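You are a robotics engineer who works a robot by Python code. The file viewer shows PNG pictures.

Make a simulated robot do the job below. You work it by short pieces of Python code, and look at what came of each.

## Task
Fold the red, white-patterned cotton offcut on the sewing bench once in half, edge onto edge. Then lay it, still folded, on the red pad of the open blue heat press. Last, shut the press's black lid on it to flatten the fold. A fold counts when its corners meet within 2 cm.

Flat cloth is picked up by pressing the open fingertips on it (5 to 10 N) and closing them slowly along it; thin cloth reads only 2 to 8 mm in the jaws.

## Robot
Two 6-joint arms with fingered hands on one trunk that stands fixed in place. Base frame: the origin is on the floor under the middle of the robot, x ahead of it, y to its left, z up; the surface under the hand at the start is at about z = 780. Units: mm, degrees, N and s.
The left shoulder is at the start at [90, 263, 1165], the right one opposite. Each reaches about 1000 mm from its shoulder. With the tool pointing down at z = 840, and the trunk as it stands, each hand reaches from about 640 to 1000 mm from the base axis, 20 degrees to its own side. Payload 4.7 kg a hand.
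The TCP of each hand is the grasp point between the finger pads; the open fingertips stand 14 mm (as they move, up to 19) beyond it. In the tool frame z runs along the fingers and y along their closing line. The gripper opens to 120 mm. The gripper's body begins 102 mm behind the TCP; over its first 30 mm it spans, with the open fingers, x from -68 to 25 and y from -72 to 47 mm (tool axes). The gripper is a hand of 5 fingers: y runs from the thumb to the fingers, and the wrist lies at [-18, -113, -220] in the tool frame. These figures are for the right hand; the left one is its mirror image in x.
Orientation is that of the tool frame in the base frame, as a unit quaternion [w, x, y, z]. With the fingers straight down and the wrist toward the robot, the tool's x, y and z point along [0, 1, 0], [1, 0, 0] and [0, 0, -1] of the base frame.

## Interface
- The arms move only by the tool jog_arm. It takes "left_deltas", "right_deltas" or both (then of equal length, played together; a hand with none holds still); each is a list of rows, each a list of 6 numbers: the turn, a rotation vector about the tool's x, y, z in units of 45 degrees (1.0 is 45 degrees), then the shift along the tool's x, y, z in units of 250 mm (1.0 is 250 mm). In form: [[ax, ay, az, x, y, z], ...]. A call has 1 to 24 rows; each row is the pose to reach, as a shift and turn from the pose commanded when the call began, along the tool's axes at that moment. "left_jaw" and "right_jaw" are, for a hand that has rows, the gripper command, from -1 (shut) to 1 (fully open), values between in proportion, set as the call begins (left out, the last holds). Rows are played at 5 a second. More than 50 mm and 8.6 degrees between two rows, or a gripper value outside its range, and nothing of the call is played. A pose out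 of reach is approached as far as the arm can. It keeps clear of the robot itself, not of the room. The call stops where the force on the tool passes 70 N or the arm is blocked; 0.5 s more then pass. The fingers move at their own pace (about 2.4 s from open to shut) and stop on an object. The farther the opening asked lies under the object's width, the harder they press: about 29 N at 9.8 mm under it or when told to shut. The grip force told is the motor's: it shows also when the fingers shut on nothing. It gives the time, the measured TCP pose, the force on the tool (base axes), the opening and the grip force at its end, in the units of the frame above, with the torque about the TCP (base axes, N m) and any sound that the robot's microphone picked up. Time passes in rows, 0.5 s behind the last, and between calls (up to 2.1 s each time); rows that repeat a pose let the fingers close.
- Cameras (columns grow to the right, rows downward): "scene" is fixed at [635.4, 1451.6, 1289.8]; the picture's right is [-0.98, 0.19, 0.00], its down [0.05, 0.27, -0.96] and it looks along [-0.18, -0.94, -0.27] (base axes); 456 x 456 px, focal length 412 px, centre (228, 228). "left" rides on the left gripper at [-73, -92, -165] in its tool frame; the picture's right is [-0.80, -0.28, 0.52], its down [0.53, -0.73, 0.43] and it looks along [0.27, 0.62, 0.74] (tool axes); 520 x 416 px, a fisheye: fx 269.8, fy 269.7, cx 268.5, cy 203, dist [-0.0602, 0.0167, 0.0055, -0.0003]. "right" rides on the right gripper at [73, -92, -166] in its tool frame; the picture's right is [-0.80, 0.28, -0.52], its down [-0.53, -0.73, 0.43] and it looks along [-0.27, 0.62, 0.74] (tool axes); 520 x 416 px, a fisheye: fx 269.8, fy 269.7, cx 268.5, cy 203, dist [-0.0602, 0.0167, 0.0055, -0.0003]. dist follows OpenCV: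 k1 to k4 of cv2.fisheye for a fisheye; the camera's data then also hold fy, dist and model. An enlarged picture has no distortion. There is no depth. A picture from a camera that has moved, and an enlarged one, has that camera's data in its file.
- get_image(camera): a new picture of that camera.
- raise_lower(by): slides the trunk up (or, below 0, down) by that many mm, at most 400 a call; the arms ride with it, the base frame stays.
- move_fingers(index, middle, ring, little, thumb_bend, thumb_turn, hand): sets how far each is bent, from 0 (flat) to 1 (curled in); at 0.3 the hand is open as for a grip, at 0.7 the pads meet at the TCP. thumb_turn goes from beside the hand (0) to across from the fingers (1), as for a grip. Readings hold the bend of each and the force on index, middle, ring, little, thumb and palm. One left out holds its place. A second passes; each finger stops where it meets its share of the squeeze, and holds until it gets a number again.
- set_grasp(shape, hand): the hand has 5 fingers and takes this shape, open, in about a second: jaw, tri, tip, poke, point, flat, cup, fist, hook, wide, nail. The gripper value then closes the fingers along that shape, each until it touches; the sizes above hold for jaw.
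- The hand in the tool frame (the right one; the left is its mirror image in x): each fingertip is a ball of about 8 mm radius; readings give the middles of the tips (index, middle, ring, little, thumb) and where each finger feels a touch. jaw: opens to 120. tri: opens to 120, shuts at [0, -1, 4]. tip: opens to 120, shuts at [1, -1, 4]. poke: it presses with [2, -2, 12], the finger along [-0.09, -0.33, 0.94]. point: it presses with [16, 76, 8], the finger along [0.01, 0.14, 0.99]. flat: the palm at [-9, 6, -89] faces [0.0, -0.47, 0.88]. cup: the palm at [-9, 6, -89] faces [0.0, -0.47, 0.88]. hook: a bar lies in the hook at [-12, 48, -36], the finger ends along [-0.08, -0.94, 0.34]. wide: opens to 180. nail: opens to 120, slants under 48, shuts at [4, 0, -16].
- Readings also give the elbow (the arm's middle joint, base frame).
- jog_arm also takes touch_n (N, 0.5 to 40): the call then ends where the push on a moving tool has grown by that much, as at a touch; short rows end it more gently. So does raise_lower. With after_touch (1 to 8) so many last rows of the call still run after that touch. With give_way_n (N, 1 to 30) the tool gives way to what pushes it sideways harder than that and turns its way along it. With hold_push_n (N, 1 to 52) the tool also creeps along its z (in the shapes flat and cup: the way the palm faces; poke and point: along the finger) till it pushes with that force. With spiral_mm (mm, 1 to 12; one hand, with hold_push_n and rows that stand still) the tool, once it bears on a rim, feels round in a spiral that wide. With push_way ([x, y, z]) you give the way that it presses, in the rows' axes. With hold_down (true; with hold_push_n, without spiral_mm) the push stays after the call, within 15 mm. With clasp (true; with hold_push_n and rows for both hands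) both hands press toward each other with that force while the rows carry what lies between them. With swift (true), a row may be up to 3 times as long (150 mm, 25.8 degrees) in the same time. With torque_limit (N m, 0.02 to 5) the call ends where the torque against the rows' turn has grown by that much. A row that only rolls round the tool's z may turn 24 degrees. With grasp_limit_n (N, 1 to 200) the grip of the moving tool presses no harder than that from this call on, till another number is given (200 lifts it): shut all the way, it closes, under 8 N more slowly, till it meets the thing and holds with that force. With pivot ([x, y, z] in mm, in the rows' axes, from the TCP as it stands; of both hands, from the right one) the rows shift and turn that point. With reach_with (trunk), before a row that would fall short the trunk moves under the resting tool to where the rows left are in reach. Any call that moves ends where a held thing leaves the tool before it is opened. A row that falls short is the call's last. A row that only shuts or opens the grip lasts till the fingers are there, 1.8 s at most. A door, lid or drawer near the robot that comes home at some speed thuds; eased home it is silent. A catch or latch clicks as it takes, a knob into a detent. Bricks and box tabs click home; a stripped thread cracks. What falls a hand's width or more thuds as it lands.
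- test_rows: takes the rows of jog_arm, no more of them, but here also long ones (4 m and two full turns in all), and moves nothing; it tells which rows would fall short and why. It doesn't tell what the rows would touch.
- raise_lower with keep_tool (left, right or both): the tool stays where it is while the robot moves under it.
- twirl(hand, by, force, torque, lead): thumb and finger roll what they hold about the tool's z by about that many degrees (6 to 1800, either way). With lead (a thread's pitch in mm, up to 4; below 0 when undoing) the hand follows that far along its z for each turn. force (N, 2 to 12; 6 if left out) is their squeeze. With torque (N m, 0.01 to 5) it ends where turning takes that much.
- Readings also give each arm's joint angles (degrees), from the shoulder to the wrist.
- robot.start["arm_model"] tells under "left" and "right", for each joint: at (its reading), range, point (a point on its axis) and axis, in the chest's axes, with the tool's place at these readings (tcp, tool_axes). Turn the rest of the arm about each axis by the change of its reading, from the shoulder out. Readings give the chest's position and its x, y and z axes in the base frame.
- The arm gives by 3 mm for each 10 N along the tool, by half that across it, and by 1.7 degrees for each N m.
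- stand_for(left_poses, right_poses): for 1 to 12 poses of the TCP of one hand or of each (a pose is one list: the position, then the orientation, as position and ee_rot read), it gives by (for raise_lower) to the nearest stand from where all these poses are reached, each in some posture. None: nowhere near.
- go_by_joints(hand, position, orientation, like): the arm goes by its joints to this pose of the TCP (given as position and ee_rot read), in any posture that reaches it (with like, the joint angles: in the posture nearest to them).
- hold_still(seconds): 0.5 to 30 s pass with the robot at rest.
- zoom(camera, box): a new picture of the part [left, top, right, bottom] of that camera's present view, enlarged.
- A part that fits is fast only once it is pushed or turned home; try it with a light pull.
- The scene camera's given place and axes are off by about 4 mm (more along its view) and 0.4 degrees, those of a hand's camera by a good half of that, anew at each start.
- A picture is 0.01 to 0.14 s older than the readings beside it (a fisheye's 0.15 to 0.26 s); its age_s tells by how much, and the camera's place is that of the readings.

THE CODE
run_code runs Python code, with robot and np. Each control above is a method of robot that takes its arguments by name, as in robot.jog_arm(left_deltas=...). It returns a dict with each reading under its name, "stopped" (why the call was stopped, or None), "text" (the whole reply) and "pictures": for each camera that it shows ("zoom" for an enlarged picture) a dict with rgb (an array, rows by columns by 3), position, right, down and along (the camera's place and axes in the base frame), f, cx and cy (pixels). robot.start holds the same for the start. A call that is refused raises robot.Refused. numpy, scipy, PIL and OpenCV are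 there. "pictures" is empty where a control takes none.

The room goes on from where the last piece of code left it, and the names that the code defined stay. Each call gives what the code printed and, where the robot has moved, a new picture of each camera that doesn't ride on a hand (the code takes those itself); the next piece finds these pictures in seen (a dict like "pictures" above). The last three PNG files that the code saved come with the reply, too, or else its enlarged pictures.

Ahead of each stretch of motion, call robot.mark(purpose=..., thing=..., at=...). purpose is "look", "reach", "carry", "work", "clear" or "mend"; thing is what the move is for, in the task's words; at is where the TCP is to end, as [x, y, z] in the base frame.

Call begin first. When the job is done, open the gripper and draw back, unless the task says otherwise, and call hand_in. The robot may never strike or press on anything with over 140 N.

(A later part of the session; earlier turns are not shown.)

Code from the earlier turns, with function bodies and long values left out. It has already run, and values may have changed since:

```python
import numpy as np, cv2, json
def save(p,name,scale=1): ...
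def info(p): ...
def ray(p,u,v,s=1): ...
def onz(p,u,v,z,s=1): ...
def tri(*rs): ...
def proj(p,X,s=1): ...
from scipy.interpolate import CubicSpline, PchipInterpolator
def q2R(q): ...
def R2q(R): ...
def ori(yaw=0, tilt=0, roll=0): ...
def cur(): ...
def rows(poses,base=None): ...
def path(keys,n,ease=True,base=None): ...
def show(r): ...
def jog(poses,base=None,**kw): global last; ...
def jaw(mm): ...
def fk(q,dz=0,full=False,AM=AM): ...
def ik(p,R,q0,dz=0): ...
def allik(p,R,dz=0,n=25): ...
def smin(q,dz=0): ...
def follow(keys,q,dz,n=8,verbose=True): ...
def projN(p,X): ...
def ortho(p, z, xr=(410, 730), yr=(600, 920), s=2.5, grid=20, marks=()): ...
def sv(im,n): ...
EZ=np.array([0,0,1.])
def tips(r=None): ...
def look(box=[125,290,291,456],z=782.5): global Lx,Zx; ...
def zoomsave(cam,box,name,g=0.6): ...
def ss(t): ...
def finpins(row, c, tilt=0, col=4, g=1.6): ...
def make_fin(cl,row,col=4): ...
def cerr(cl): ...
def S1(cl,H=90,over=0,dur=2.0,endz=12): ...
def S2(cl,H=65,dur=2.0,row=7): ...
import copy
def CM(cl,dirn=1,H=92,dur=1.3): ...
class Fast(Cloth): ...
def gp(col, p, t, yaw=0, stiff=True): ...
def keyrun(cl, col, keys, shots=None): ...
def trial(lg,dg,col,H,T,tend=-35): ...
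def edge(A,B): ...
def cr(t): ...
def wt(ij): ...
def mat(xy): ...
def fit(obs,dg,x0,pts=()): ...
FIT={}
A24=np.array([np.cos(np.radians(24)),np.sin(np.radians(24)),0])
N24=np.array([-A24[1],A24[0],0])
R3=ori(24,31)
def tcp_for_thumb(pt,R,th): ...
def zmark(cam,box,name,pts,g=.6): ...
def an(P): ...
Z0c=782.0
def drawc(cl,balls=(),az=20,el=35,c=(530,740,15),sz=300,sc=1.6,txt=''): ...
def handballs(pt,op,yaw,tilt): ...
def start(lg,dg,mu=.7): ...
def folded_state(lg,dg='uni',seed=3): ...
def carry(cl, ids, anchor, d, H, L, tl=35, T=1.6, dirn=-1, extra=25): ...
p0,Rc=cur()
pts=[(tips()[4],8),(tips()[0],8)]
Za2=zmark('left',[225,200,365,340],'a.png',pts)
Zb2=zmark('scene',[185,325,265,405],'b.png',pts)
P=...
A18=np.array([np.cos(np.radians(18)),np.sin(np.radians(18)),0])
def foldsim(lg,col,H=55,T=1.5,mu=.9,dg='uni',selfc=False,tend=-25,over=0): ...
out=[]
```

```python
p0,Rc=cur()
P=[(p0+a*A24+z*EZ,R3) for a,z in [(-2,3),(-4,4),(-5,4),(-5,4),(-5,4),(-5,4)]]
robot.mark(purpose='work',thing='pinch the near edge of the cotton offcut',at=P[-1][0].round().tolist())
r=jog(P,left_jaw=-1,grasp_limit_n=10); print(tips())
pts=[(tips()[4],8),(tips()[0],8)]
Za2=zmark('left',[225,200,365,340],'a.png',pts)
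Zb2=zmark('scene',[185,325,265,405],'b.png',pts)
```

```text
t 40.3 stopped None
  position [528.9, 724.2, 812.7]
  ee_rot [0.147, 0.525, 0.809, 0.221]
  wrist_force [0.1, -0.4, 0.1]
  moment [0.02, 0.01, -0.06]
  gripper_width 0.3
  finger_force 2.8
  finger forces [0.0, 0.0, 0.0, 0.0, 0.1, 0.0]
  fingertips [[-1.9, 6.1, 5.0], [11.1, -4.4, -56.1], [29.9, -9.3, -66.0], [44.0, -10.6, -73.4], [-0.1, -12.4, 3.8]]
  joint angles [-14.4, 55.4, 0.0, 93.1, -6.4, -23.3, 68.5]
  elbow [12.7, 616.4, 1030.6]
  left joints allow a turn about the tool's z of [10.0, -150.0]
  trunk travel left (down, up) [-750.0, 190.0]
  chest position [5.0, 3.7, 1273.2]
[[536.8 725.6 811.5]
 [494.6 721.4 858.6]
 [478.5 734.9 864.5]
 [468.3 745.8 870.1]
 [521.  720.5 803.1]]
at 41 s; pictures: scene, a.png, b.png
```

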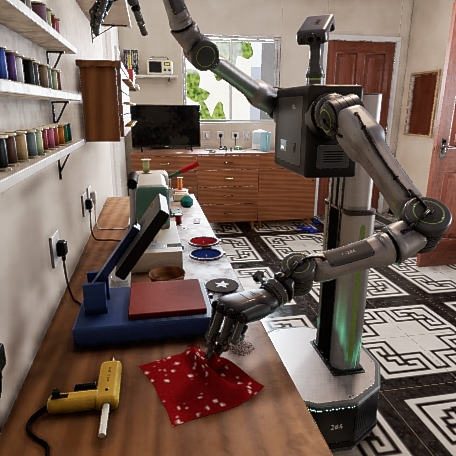

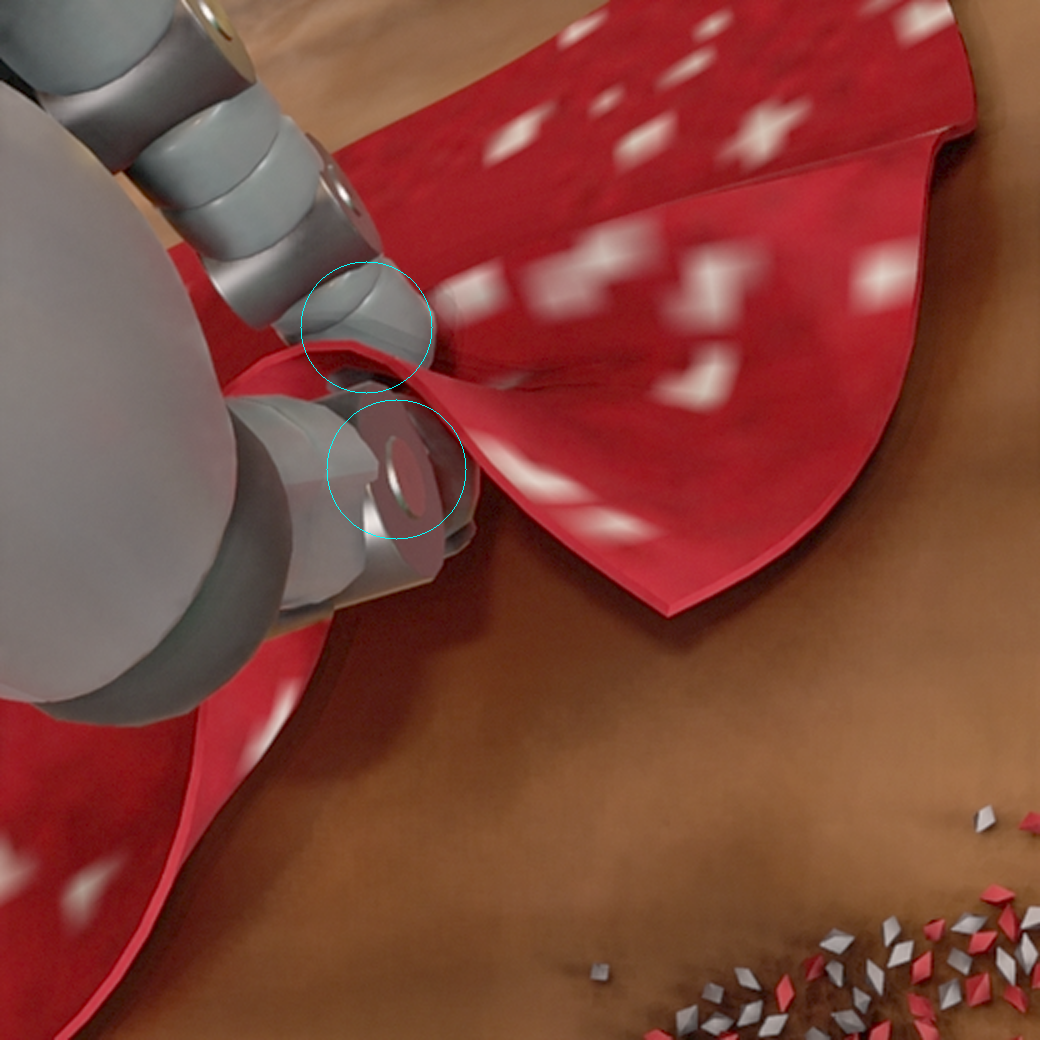

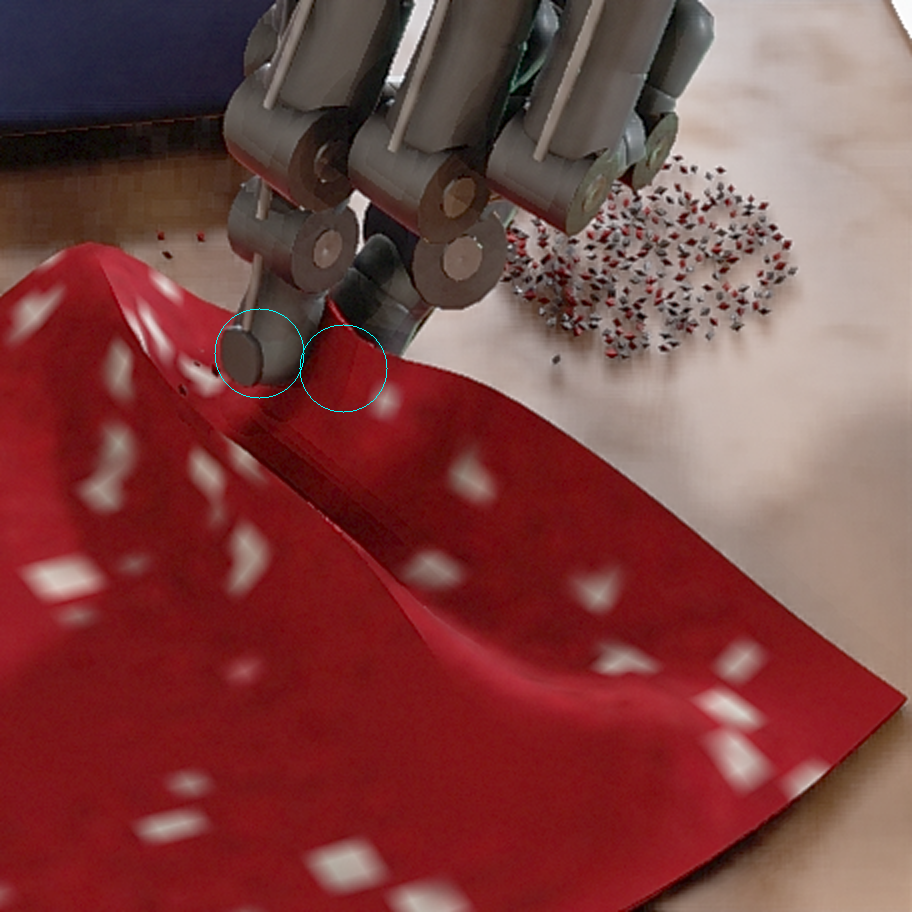

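```python
PIN=np.array([-1,-3,4.4])
def pp(p,yaw,tl,roll=0): R=ori(yaw,tl,roll); return (np.array(p,float)-R.apply(PIN),R)
P=path([pp([542,724,832],22,8),pp([572,729,847],20,-24)],10)
print(robot.test_rows(left_deltas=rows(P))['text'][:100])
robot.mark(purpose='work',thing='fold the cotton offcut in half',at=P[-1][0].round().tolist())
r=jog(P); print(tips())
look()
```

```text
every row is in reach
left fingertips at the last pose, as now bent (base frame): [[577.0, 730.0, 84
t 45.6 stopped None
  position [575.6, 730.9, 850.0]
  ee_rot [-0.118, 0.56, 0.802, -0.17]
  wrist_force [-0.4, 0.0, 0.0]
  moment [0.0, -0.01, 0.01]
  gripper_width 0.3
  finger_force 9.4
  finger forces [0.0, 0.1, 0.1, 0.1, 0.1, 0.0]
  fingertips [[-3.0, 5.2, 4.9], [11.4, -3.0, -69.1], [30.0, -5.1, -77.1], [44.0, -6.9, -84.1], [3.1, -9.7, 4.5]]
  joint angles [25.5, 57.2, 0.0, 58.6, 51.3, -82.8, 1.6]
  elbow [248.3, 610.9, 1085.8]
  left joints allow a turn about the tool's z of [30.0, -90.0]
  trunk travel left (down, up) [-750.0, 190.0]
  chest position [5.0, 3.9, 1273.3]
[[579.2 729.  843.4]
 [595.3 750.4 914.4]
 [590.2 768.3 922.5]
 [586.5 781.9 929.6]
 [564.5 730.1 849.8]]
at 46 s; pictures: scene, l.png, z.png
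```

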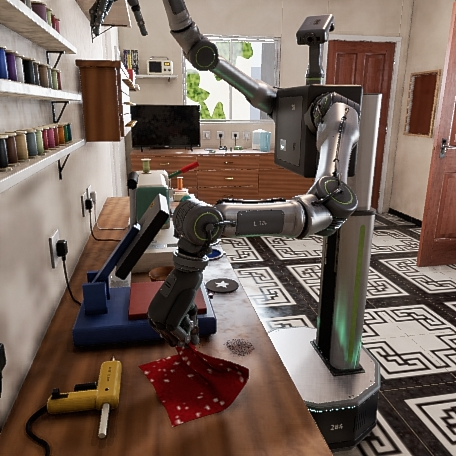

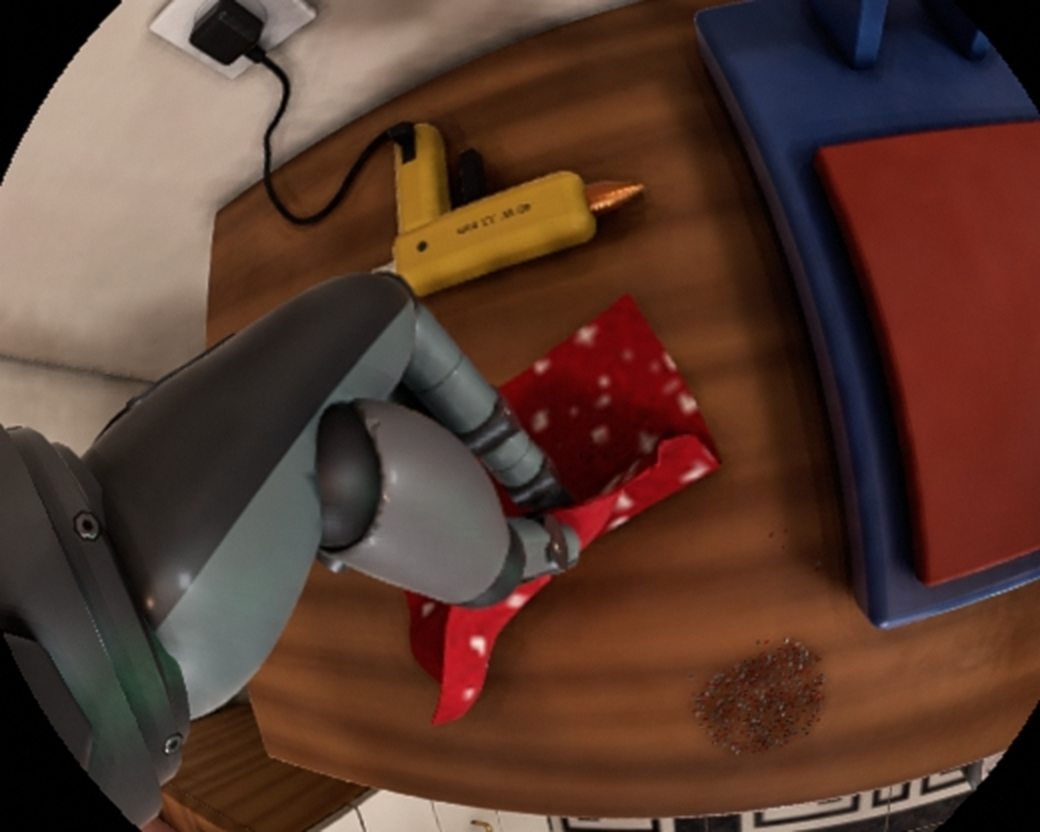

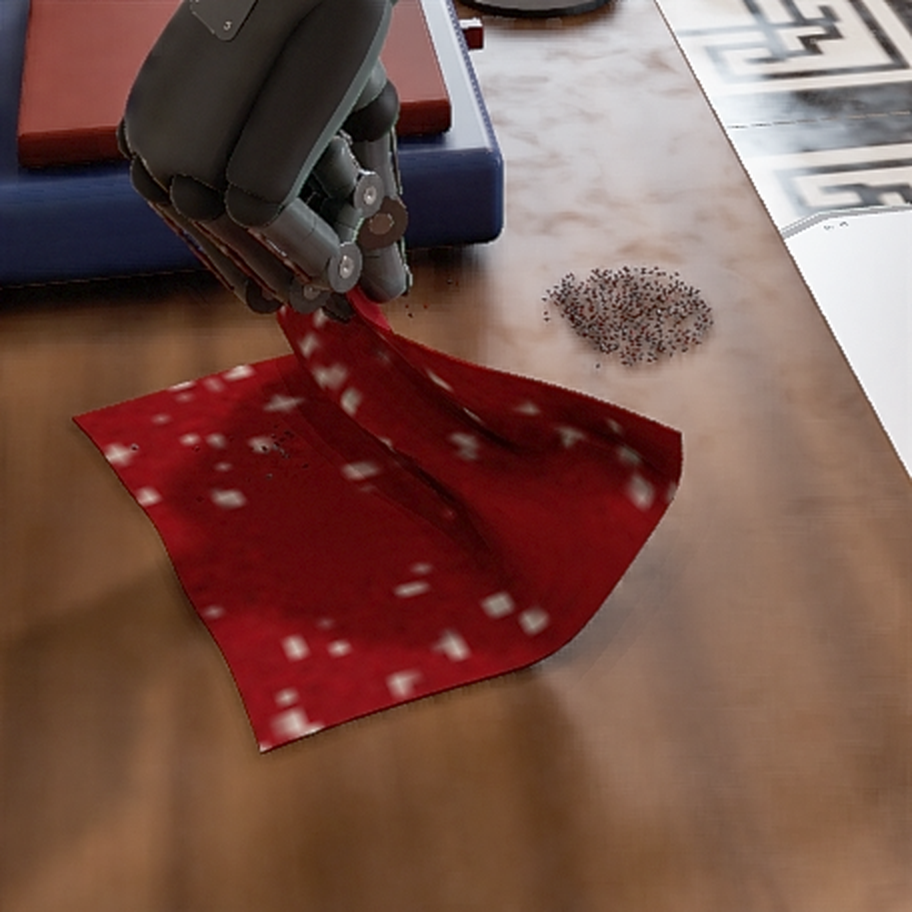

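```python
pts=[(tips()[4],8),(tips()[0],8)]
Za2=zmark('left',[195,185,385,375],'a.png',pts)
Zb2=zmark('scene',[160,325,260,425],'b.png',pts)
```

```text
at 49 s; pictures: a.png, b.png
```

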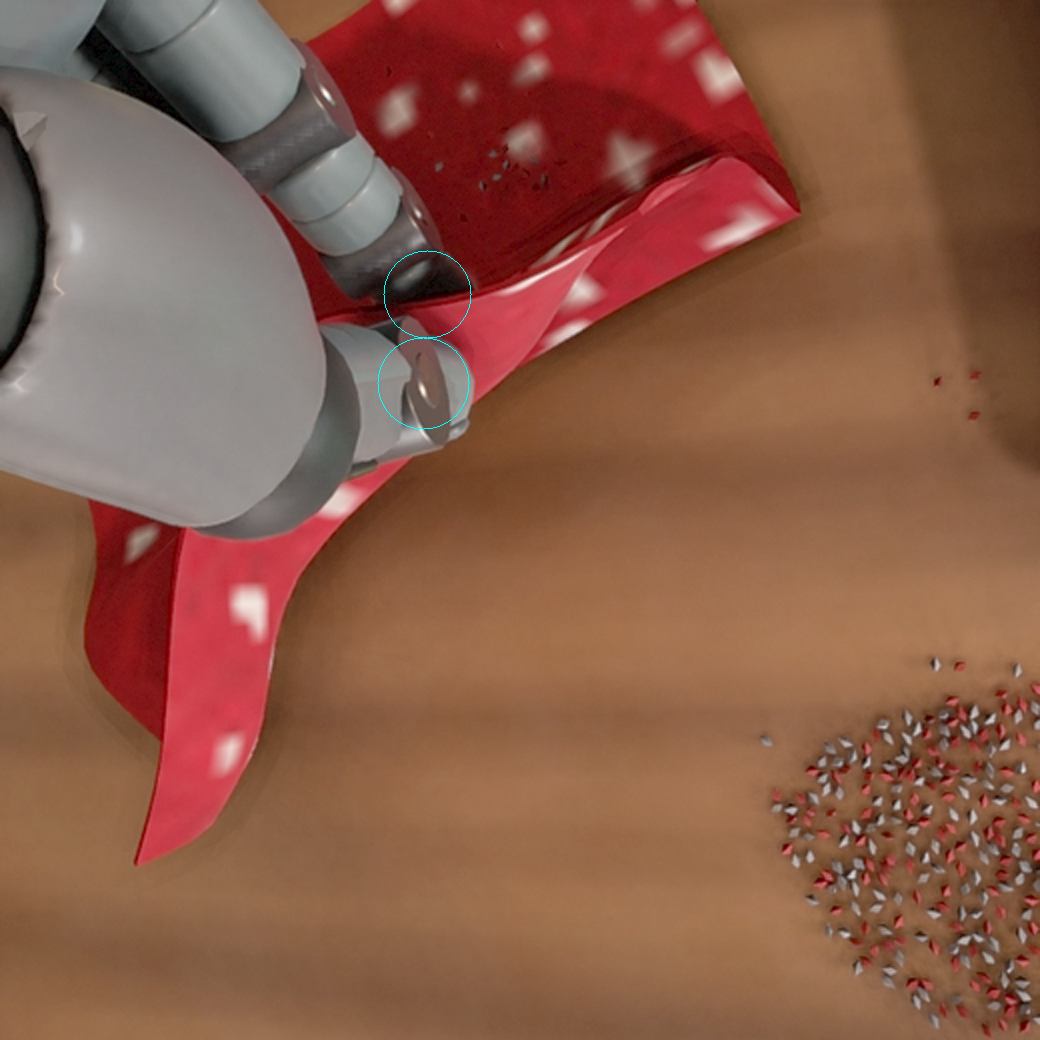

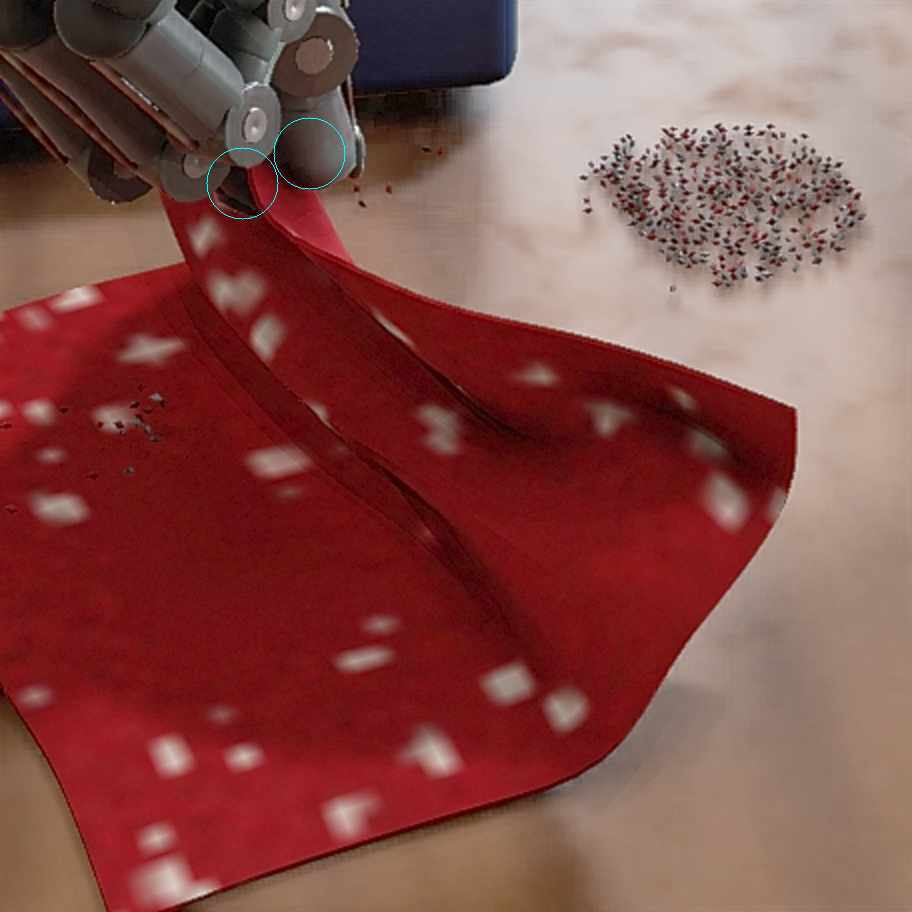

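```python
NLnow=tri(ray(Za2,137,864,2),ray(Zb2,795,409,2)); print(NLnow)
def gp2(p,t,yaw,dep=13,cf=2.4,roll=0):
    # pinch point p (base frame), holds the cell between cols 2 and 3 softly by its edge and inner vertices
    R=ori(yaw,t,roll); z=R.apply([0,0,1]); x=R.apply([1,0,0]); p=np.array(p,float)-[0,0,Z0c]
    o={74:p-dep*z-(cf-2)*24.7*x, 66:p+(24.7-dep)*z+(3-cf)*24.7*x, 65:p+(24.7-dep)*z-(cf-2)*24.7*x}
    for v in o.values(): v[2]=max(v[2],0)
    return o
def runkeys(cl,K):
    K=np.array(K,float); sp=PchipInterpolator(K[:,0],K[:,1:]); n=int(K[-1,0]*400); tab=[gp2(v[:3],v[3],v[4],roll=v[5] if len(v)>5 else 0) for v in sp(np.linspace(0,K[-1,0],n))]
    cl.run(K[-1,0],lambda t:tab[int(t*(n-1))])
def view(cl,Z,sz=300,txt=''):
    h=Z['rgb'].shape[0]; im=cv2.resize(Z['rgb'].astype(np.uint8),(sz,sz)); X=cl.x+[0,0,Z0c]; uv=np.array([proj(Z,p) for p in X])*sz/h
    for a,b in cl.E: cv2.line(im,tuple(uv[a].astype(int).tolist()),tuple(uv[b].astype(int).tolist()),(0,255,255),1)
    cv2.putText(im,txt,(3,12),0,.45,(255,255,255),1); return im
MID={}; out=[]
for lg in (16,19,22,25,28):
    cl=RC(lg,'uni',mu=1.0); X=FIT['uni'].copy(); X[:,2]=np.maximum(X[:,2]-785.5,0); cl.x=X.copy(); cl.ok[:]=False
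    g0=gp2([529,723,807],31,24); cl.run(.4,lambda t:{i:X[i]+(g0[i]-X[i])*ss(t) for i in g0})
    runkeys(cl,[[0,529,723,807,31,24],[.7,542,724,832,8,22],[1.4,572,729,847,-24,20],[2.0,572,729,847,-24,20]])
    print(lg,'NL',(cl.x[80]+[0,0,Z0c]).round(),'NR',(cl.x[72]+[0,0,Z0c]).round()); MID[lg]=cl
    out.append(np.vstack([view(cl,Za2,txt=str(lg)),view(cl,Zb2)]))
sv(np.hstack(out),'sim.png')
```

```text
(array([476.4, 814.6, 832.1]), [0.1, 0.1])
16 NL [460. 789. 824.] NR [591. 721. 811.]
19 NL [459. 792. 827.] NR [573. 718. 810.]
22 NL [461. 801. 836.] NR [625. 726. 837.]
25 NL [463. 809. 840.] NR [609. 682. 851.]
28 NL [468. 817. 846.] NR [608. 681. 852.]
at 49 s; pictures: sim.png
```

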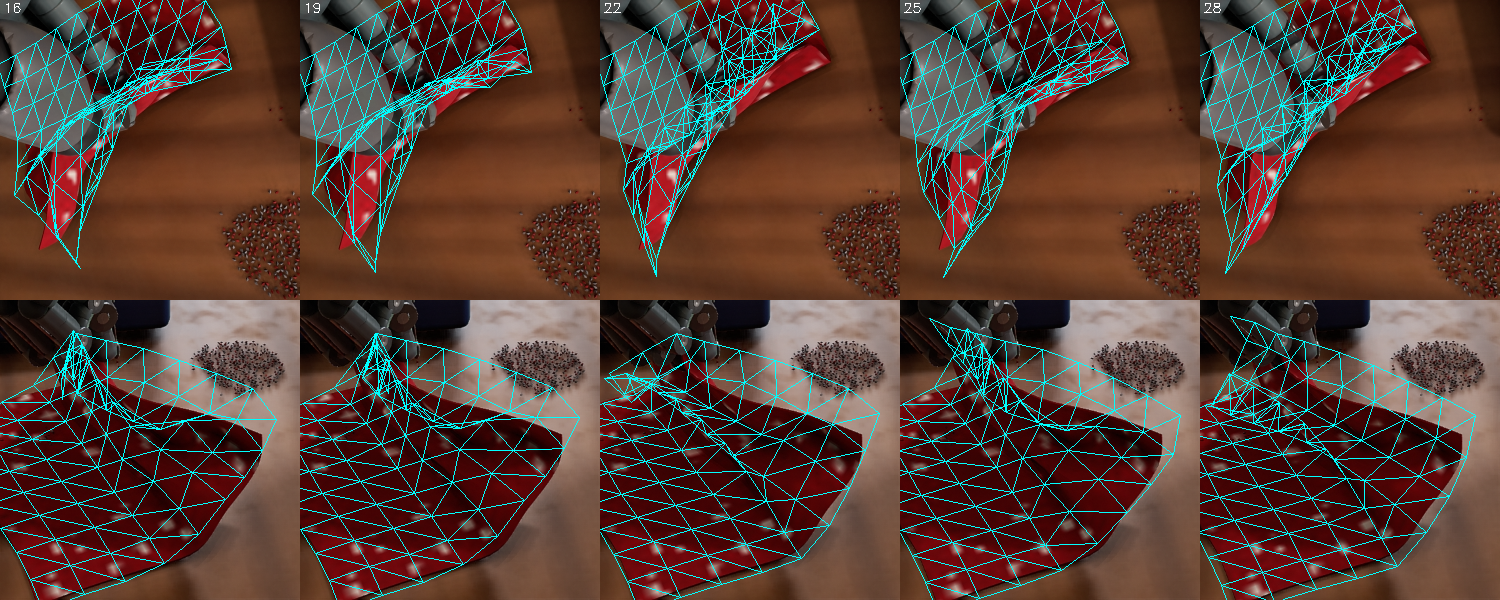

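```python
out=[]
paths={'plain':[[0,572,729,847,-24,20],[.6,612,738,836,-30,18],[1.2,642,742,800,-24,18]],
'yaw':[[0,572,729,847,-24,20],[.6,612,738,836,-30,2],[1.2,642,742,800,-24,12]],
'high':[[0,572,729,847,-24,20],[.4,592,733,858,-30,8],[.9,630,740,830,-30,8],[1.3,645,743,800,-24,15]]}
for lg in (19,22,25):
    ims=[]
    for nm,K in paths.items():
        cl=copy.deepcopy(MID[lg]); cl.ok=((cl.W>0).astype(float)[:,cl.T].sum(-1)==0); runkeys(cl,K); ims.append(drawc(cl,c=(590,765,15),sz=260,sc=1.1)); cl.run(.4); ims.append(drawc(cl,az=90,el=89,c=(590,765,0),sz=260,sc=1.1,txt=f'{lg} {nm} '+cerr(cl)))
    out.append(np.hstack(ims))
sv(np.vstack(out),'sim.png')
```

```text
at 49 s; pictures: sim.png
```

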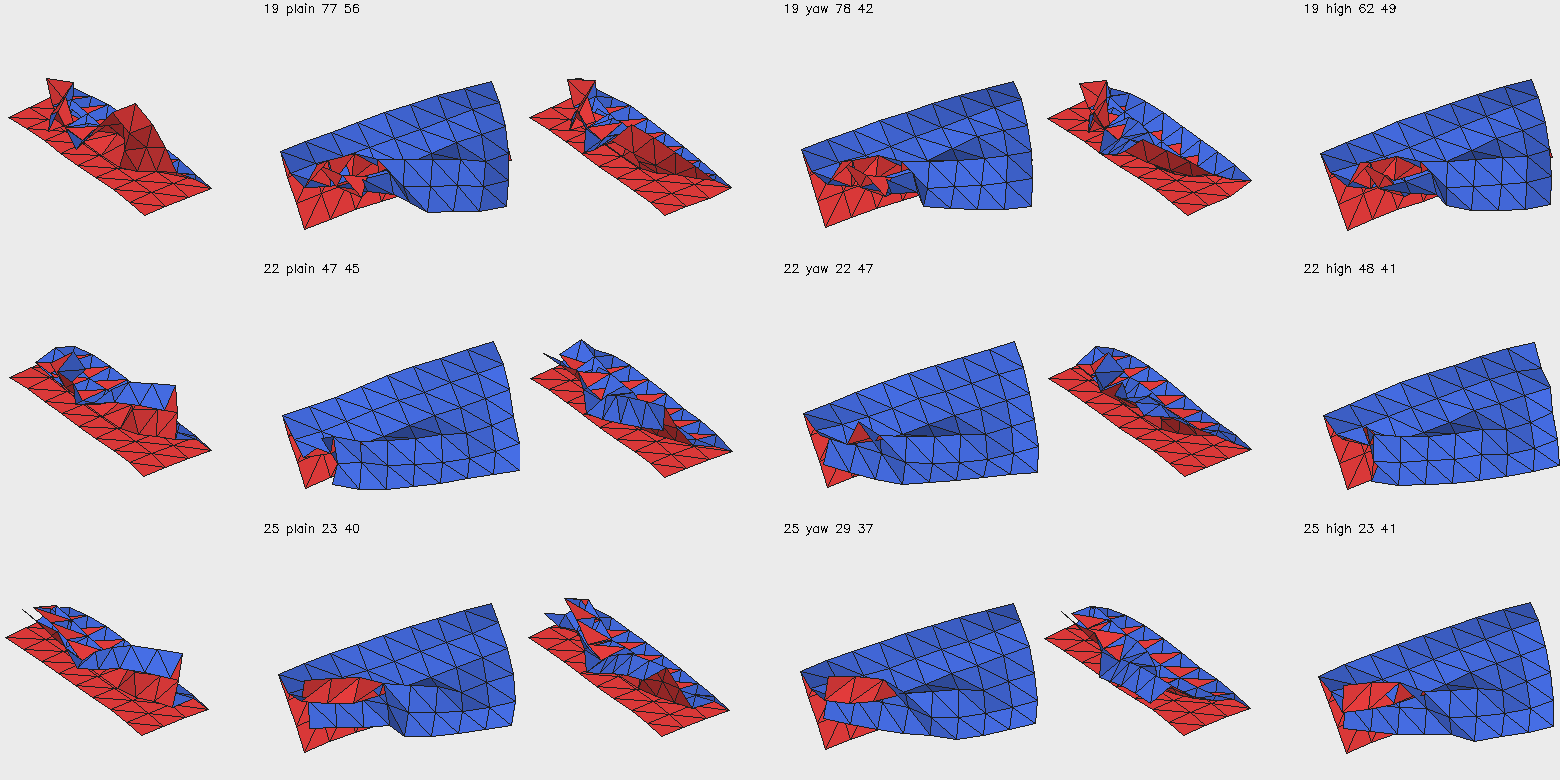

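```python
print('crease right end',onz(Za2,800,213,784,2).round(), 'left row4',onz(Zb2,590,768,784,2).round())
sv(np.hstack([ortho(Lx,783.3,marks=tips()),ortho(Zx,783.3,marks=tips())]),'o.png')
P=path([pp([595,735,848],14,-29),pp([617,740,835],10,-30)],7)
print(robot.test_rows(left_deltas=rows(P))['text'][:100])
robot.mark(purpose='work',thing='fold the cotton offcut in half',at=P[-1][0].round().tolist())
r=jog(P); print(tips())
look()
```

```text
crease right end [582. 666. 784.] left row4 [525. 852. 784.]
left hand would fall short: row 7 (row 7: the arm is stretched; short by 3.0 mm and 0.0 degrees; the
t 53.8 stopped None
  position [620.9, 744.7, 838.1]
  ee_rot [-0.168, 0.618, 0.743, -0.197]
  wrist_force [-0.2, -1.3, -1.0]
  moment [-0.05, 0.0, 0.02]
  gripper_width 0.3
  finger_force 10.6
  finger forces [0.0, 0.0, 0.0, 0.0, 0.1, 0.0]
  fingertips [[-4.5, 1.9, 3.5], [11.4, -3.0, -69.1], [30.0, -5.1, -77.1], [44.0, -6.9, -84.1], [8.2, -7.0, 2.9]]
  joint angles [54.0, 50.7, 0.0, 8.4, 38.0, -72.6, -30.4]
  elbow [395.8, 544.8, 1175.7]
  left hand out of reach, approached as far as the arm can row 7 (row 7: the arm is stretched; short by 4.0 mm and 0.0 degrees)
  left joints allow a turn about the tool's z of [0.0, 0.0]
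  trunk travel left (down, up) [-750.0, 190.0]
  chest position [6.7, 3.8, 1273.9]
[[621.6 740.3 834.1]
 [650.3 761.3 899.5]
 [649.1 779.9 907.6]
 [648.5 794.  914.7]
 [612.  751.4 839.1]]
at 55 s; pictures: scene, o.png, l.png, z.png
```

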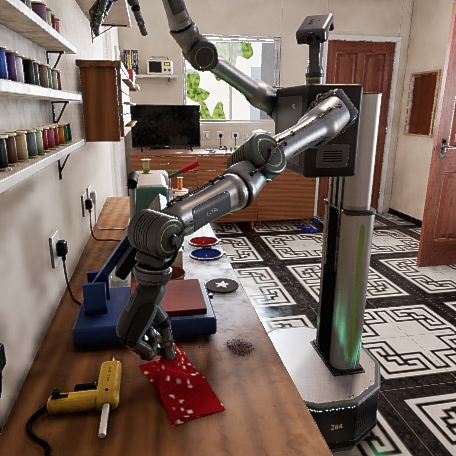

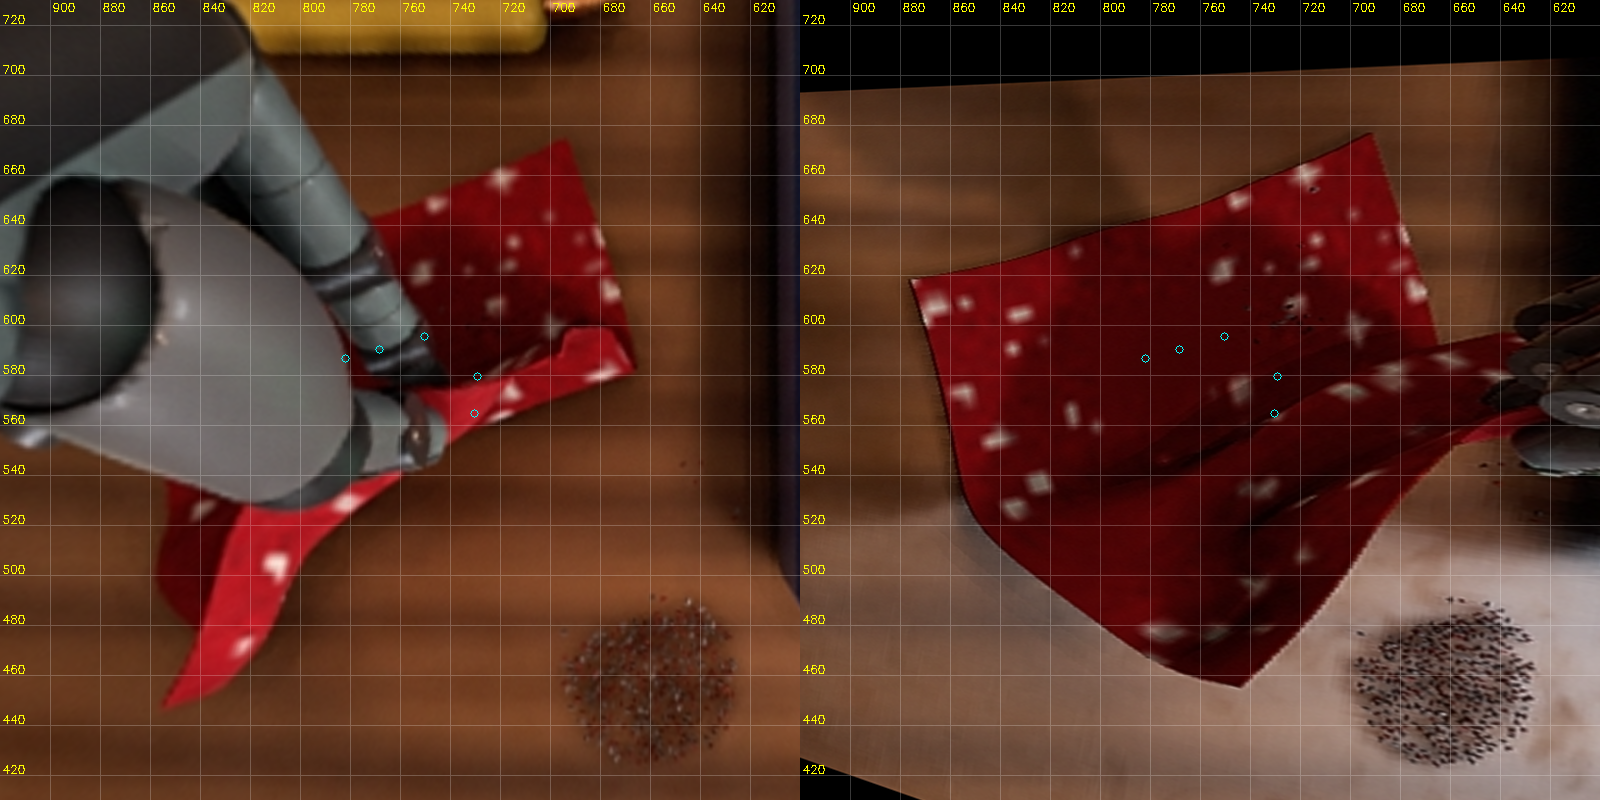

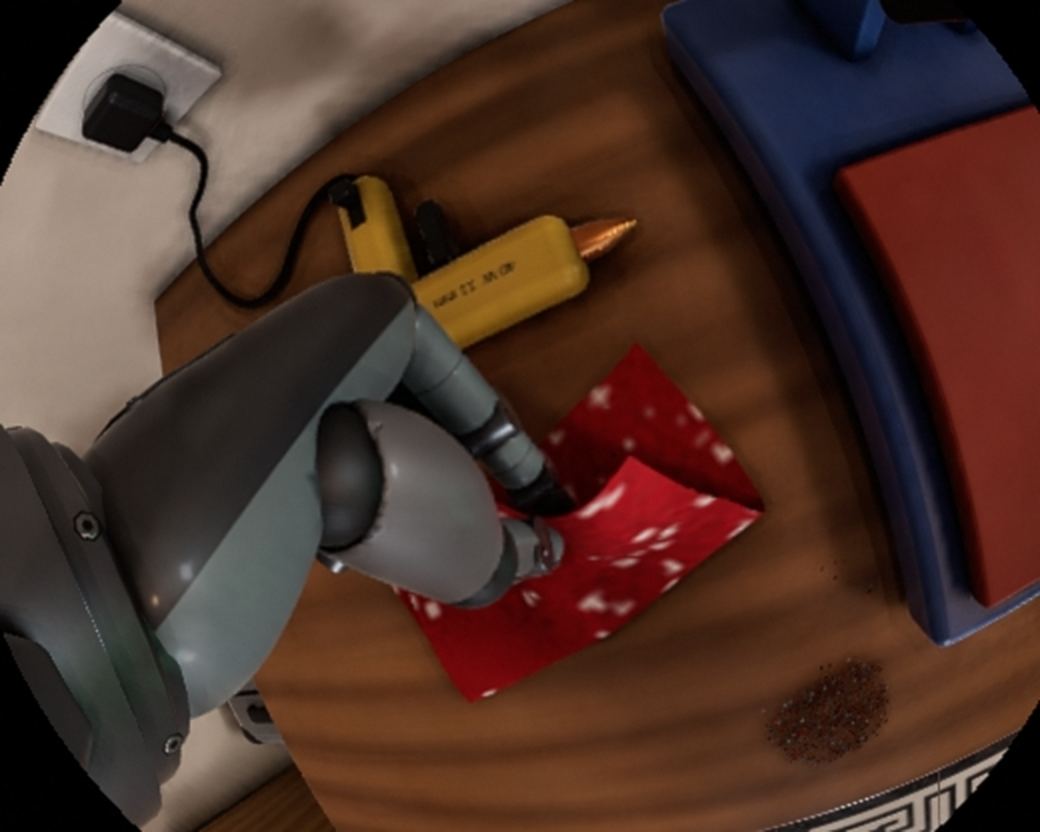

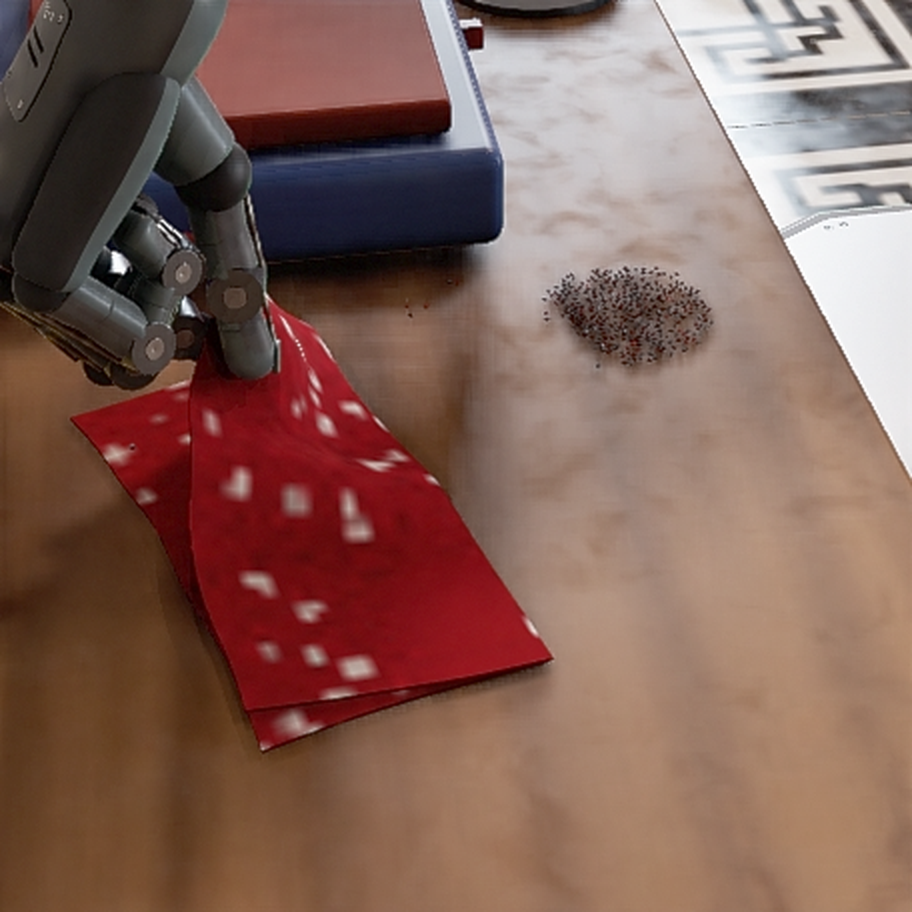

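```python
P=path([pp([629,744,825],12,-22),pp([638,745,810],14,-13)],6)
print(robot.test_rows(left_deltas=rows(P))['text'][:100])
robot.mark(purpose='work',thing='fold the cotton offcut in half',at=P[-1][0].round().tolist())
r=jog(P); print(tips())
look()
```

```text
every row is in reach
left fingertips at the last pose, as now bent (base frame): [[641.0, 739.0, 81
t 58.7 stopped None
  position [639.1, 743.7, 814.3]
  ee_rot [-0.068, 0.613, 0.781, -0.092]
  wrist_force [0.0, 0.1, -0.5]
  moment [-0.02, -0.01, 0.03]
  gripper_width 0.3
  finger_force 9.8
  finger forces [0.0, 0.0, 0.0, 0.1, 0.0, 0.0]
  fingertips [[-4.2, 1.0, 4.0], [11.4, -3.0, -69.1], [30.0, -5.1, -77.1], [44.0, -6.9, -84.1], [9.4, -7.4, 2.0]]
  joint angles [30.3, 52.8, 0.0, 46.6, 51.2, -66.8, -11.8]
  elbow [280.9, 586.0, 1078.2]
  left joints allow a turn about the tool's z of [20.0, -80.0]
  trunk travel left (down, up) [-750.0, 190.0]
  chest position [5.4, 3.9, 1274.4]
[[640.2 739.6 810.2]
 [648.7 758.3 882.2]
 [644.  776.3 890.3]
 [640.5 789.9 897.5]
 [629.4 751.  814. ]]
at 60 s; pictures: scene, l.png, z.png
```

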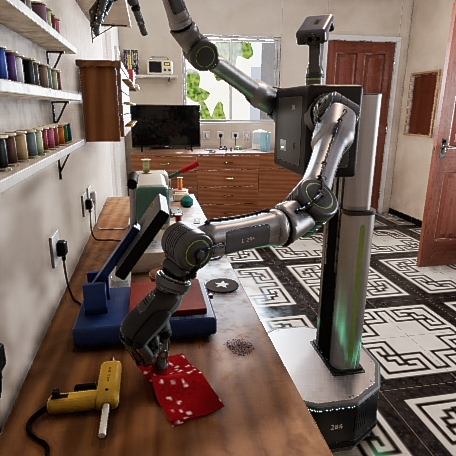

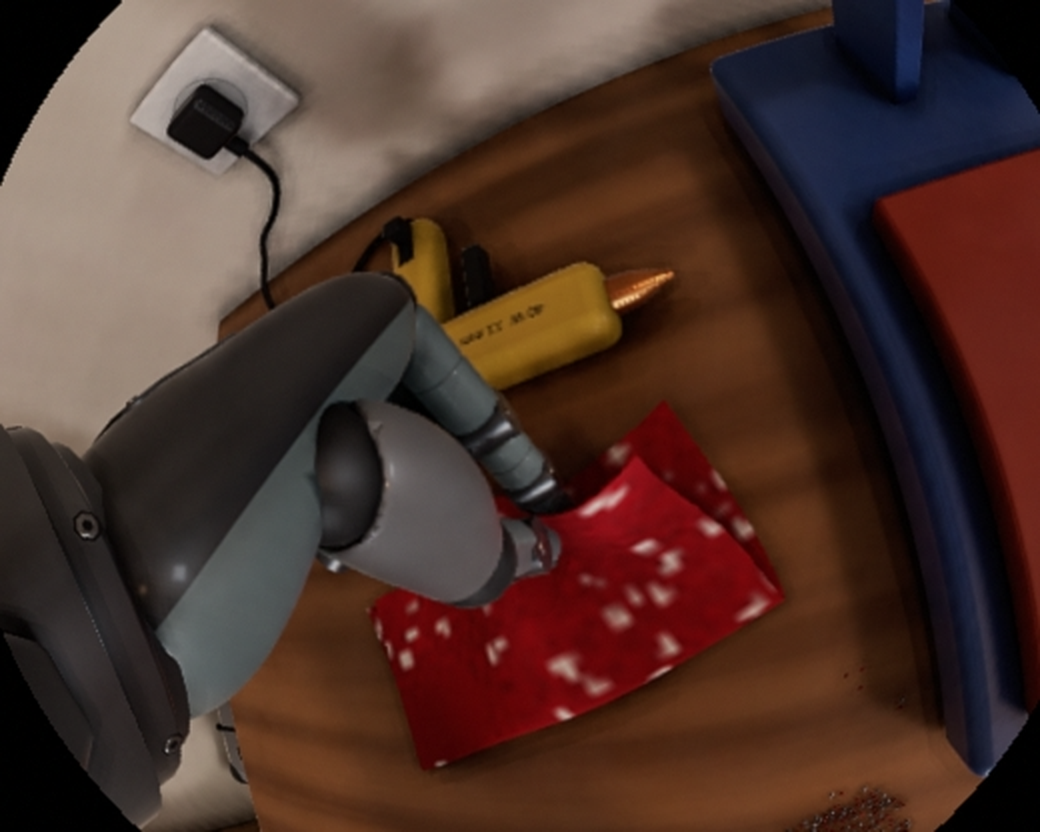

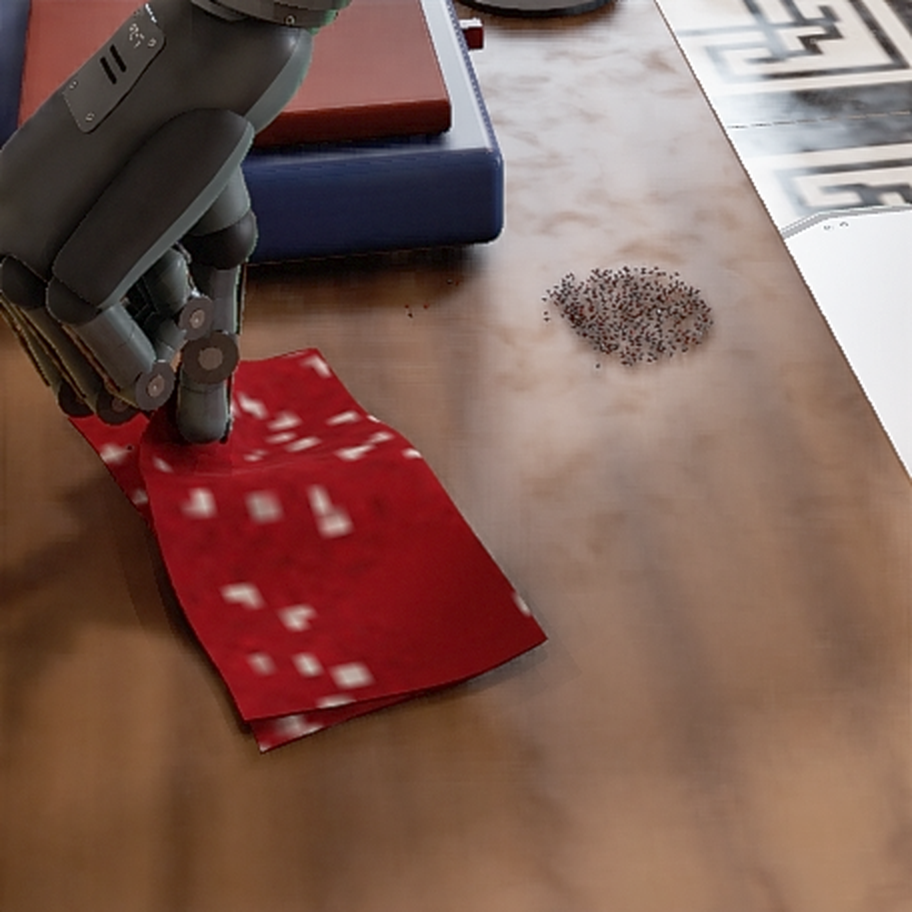

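```python
p0,Rc=cur()
A14=np.array([np.cos(np.radians(14)),np.sin(np.radians(14)),0])
robot.mark(purpose='clear',thing='folded cotton offcut',at=(p0+5*A14+55*EZ).round().tolist())
P=[(p0+a*A14+z*EZ,ori(14,t)) for a,z,t in [(0,0,-13),(2,0,-12),(5,1,-11),(8,3,-10),(10,8,-8),(11,18,-6),(10,32,-4),(7,46,-2),(5,55,0)]]
r=jog(P,left_jaw=jaw(60)); print(tips())
look()
sv(np.hstack([ortho(Lx,785,marks=tips()),ortho(Zx,785,marks=tips())]),'o.png')
```

```text
t 61.9 stopped None
  position [643.5, 743.6, 869.3]
  ee_rot [-0.001, 0.616, 0.788, 0.002]
  wrist_force [0.3, 0.3, 0.1]
  moment [0.05, -0.04, -0.03]
  gripper_width 59.8
  finger_force 0.1
  finger forces [0.0, 0.0, 0.0, 0.0, 0.1, 0.0]
  fingertips [[0.5, 38.4, 5.1], [9.7, -4.4, -55.9], [29.8, -7.1, -66.2], [44.7, -9.9, -74.0], [-0.4, -38.7, 4.5]]
  joint angles [19.6, 58.7, 0.0, 66.3, 55.2, -58.4, -0.4]
  elbow [216.9, 623.1, 1081.1]
  left joints allow a turn about the tool's z of [40.0, -120.0]
  trunk travel left (down, up) [-750.0, 190.0]
  chest position [5.4, 3.9, 1274.4]
[[680.6 753.4 864.3]
 [636.8 751.7 925.2]
 [629.4 770.5 935.6]
 [623.  784.3 943.5]
 [606.  733.9 864.7]]
at 63 s; pictures: scene, l.png, z.png, o.png
```

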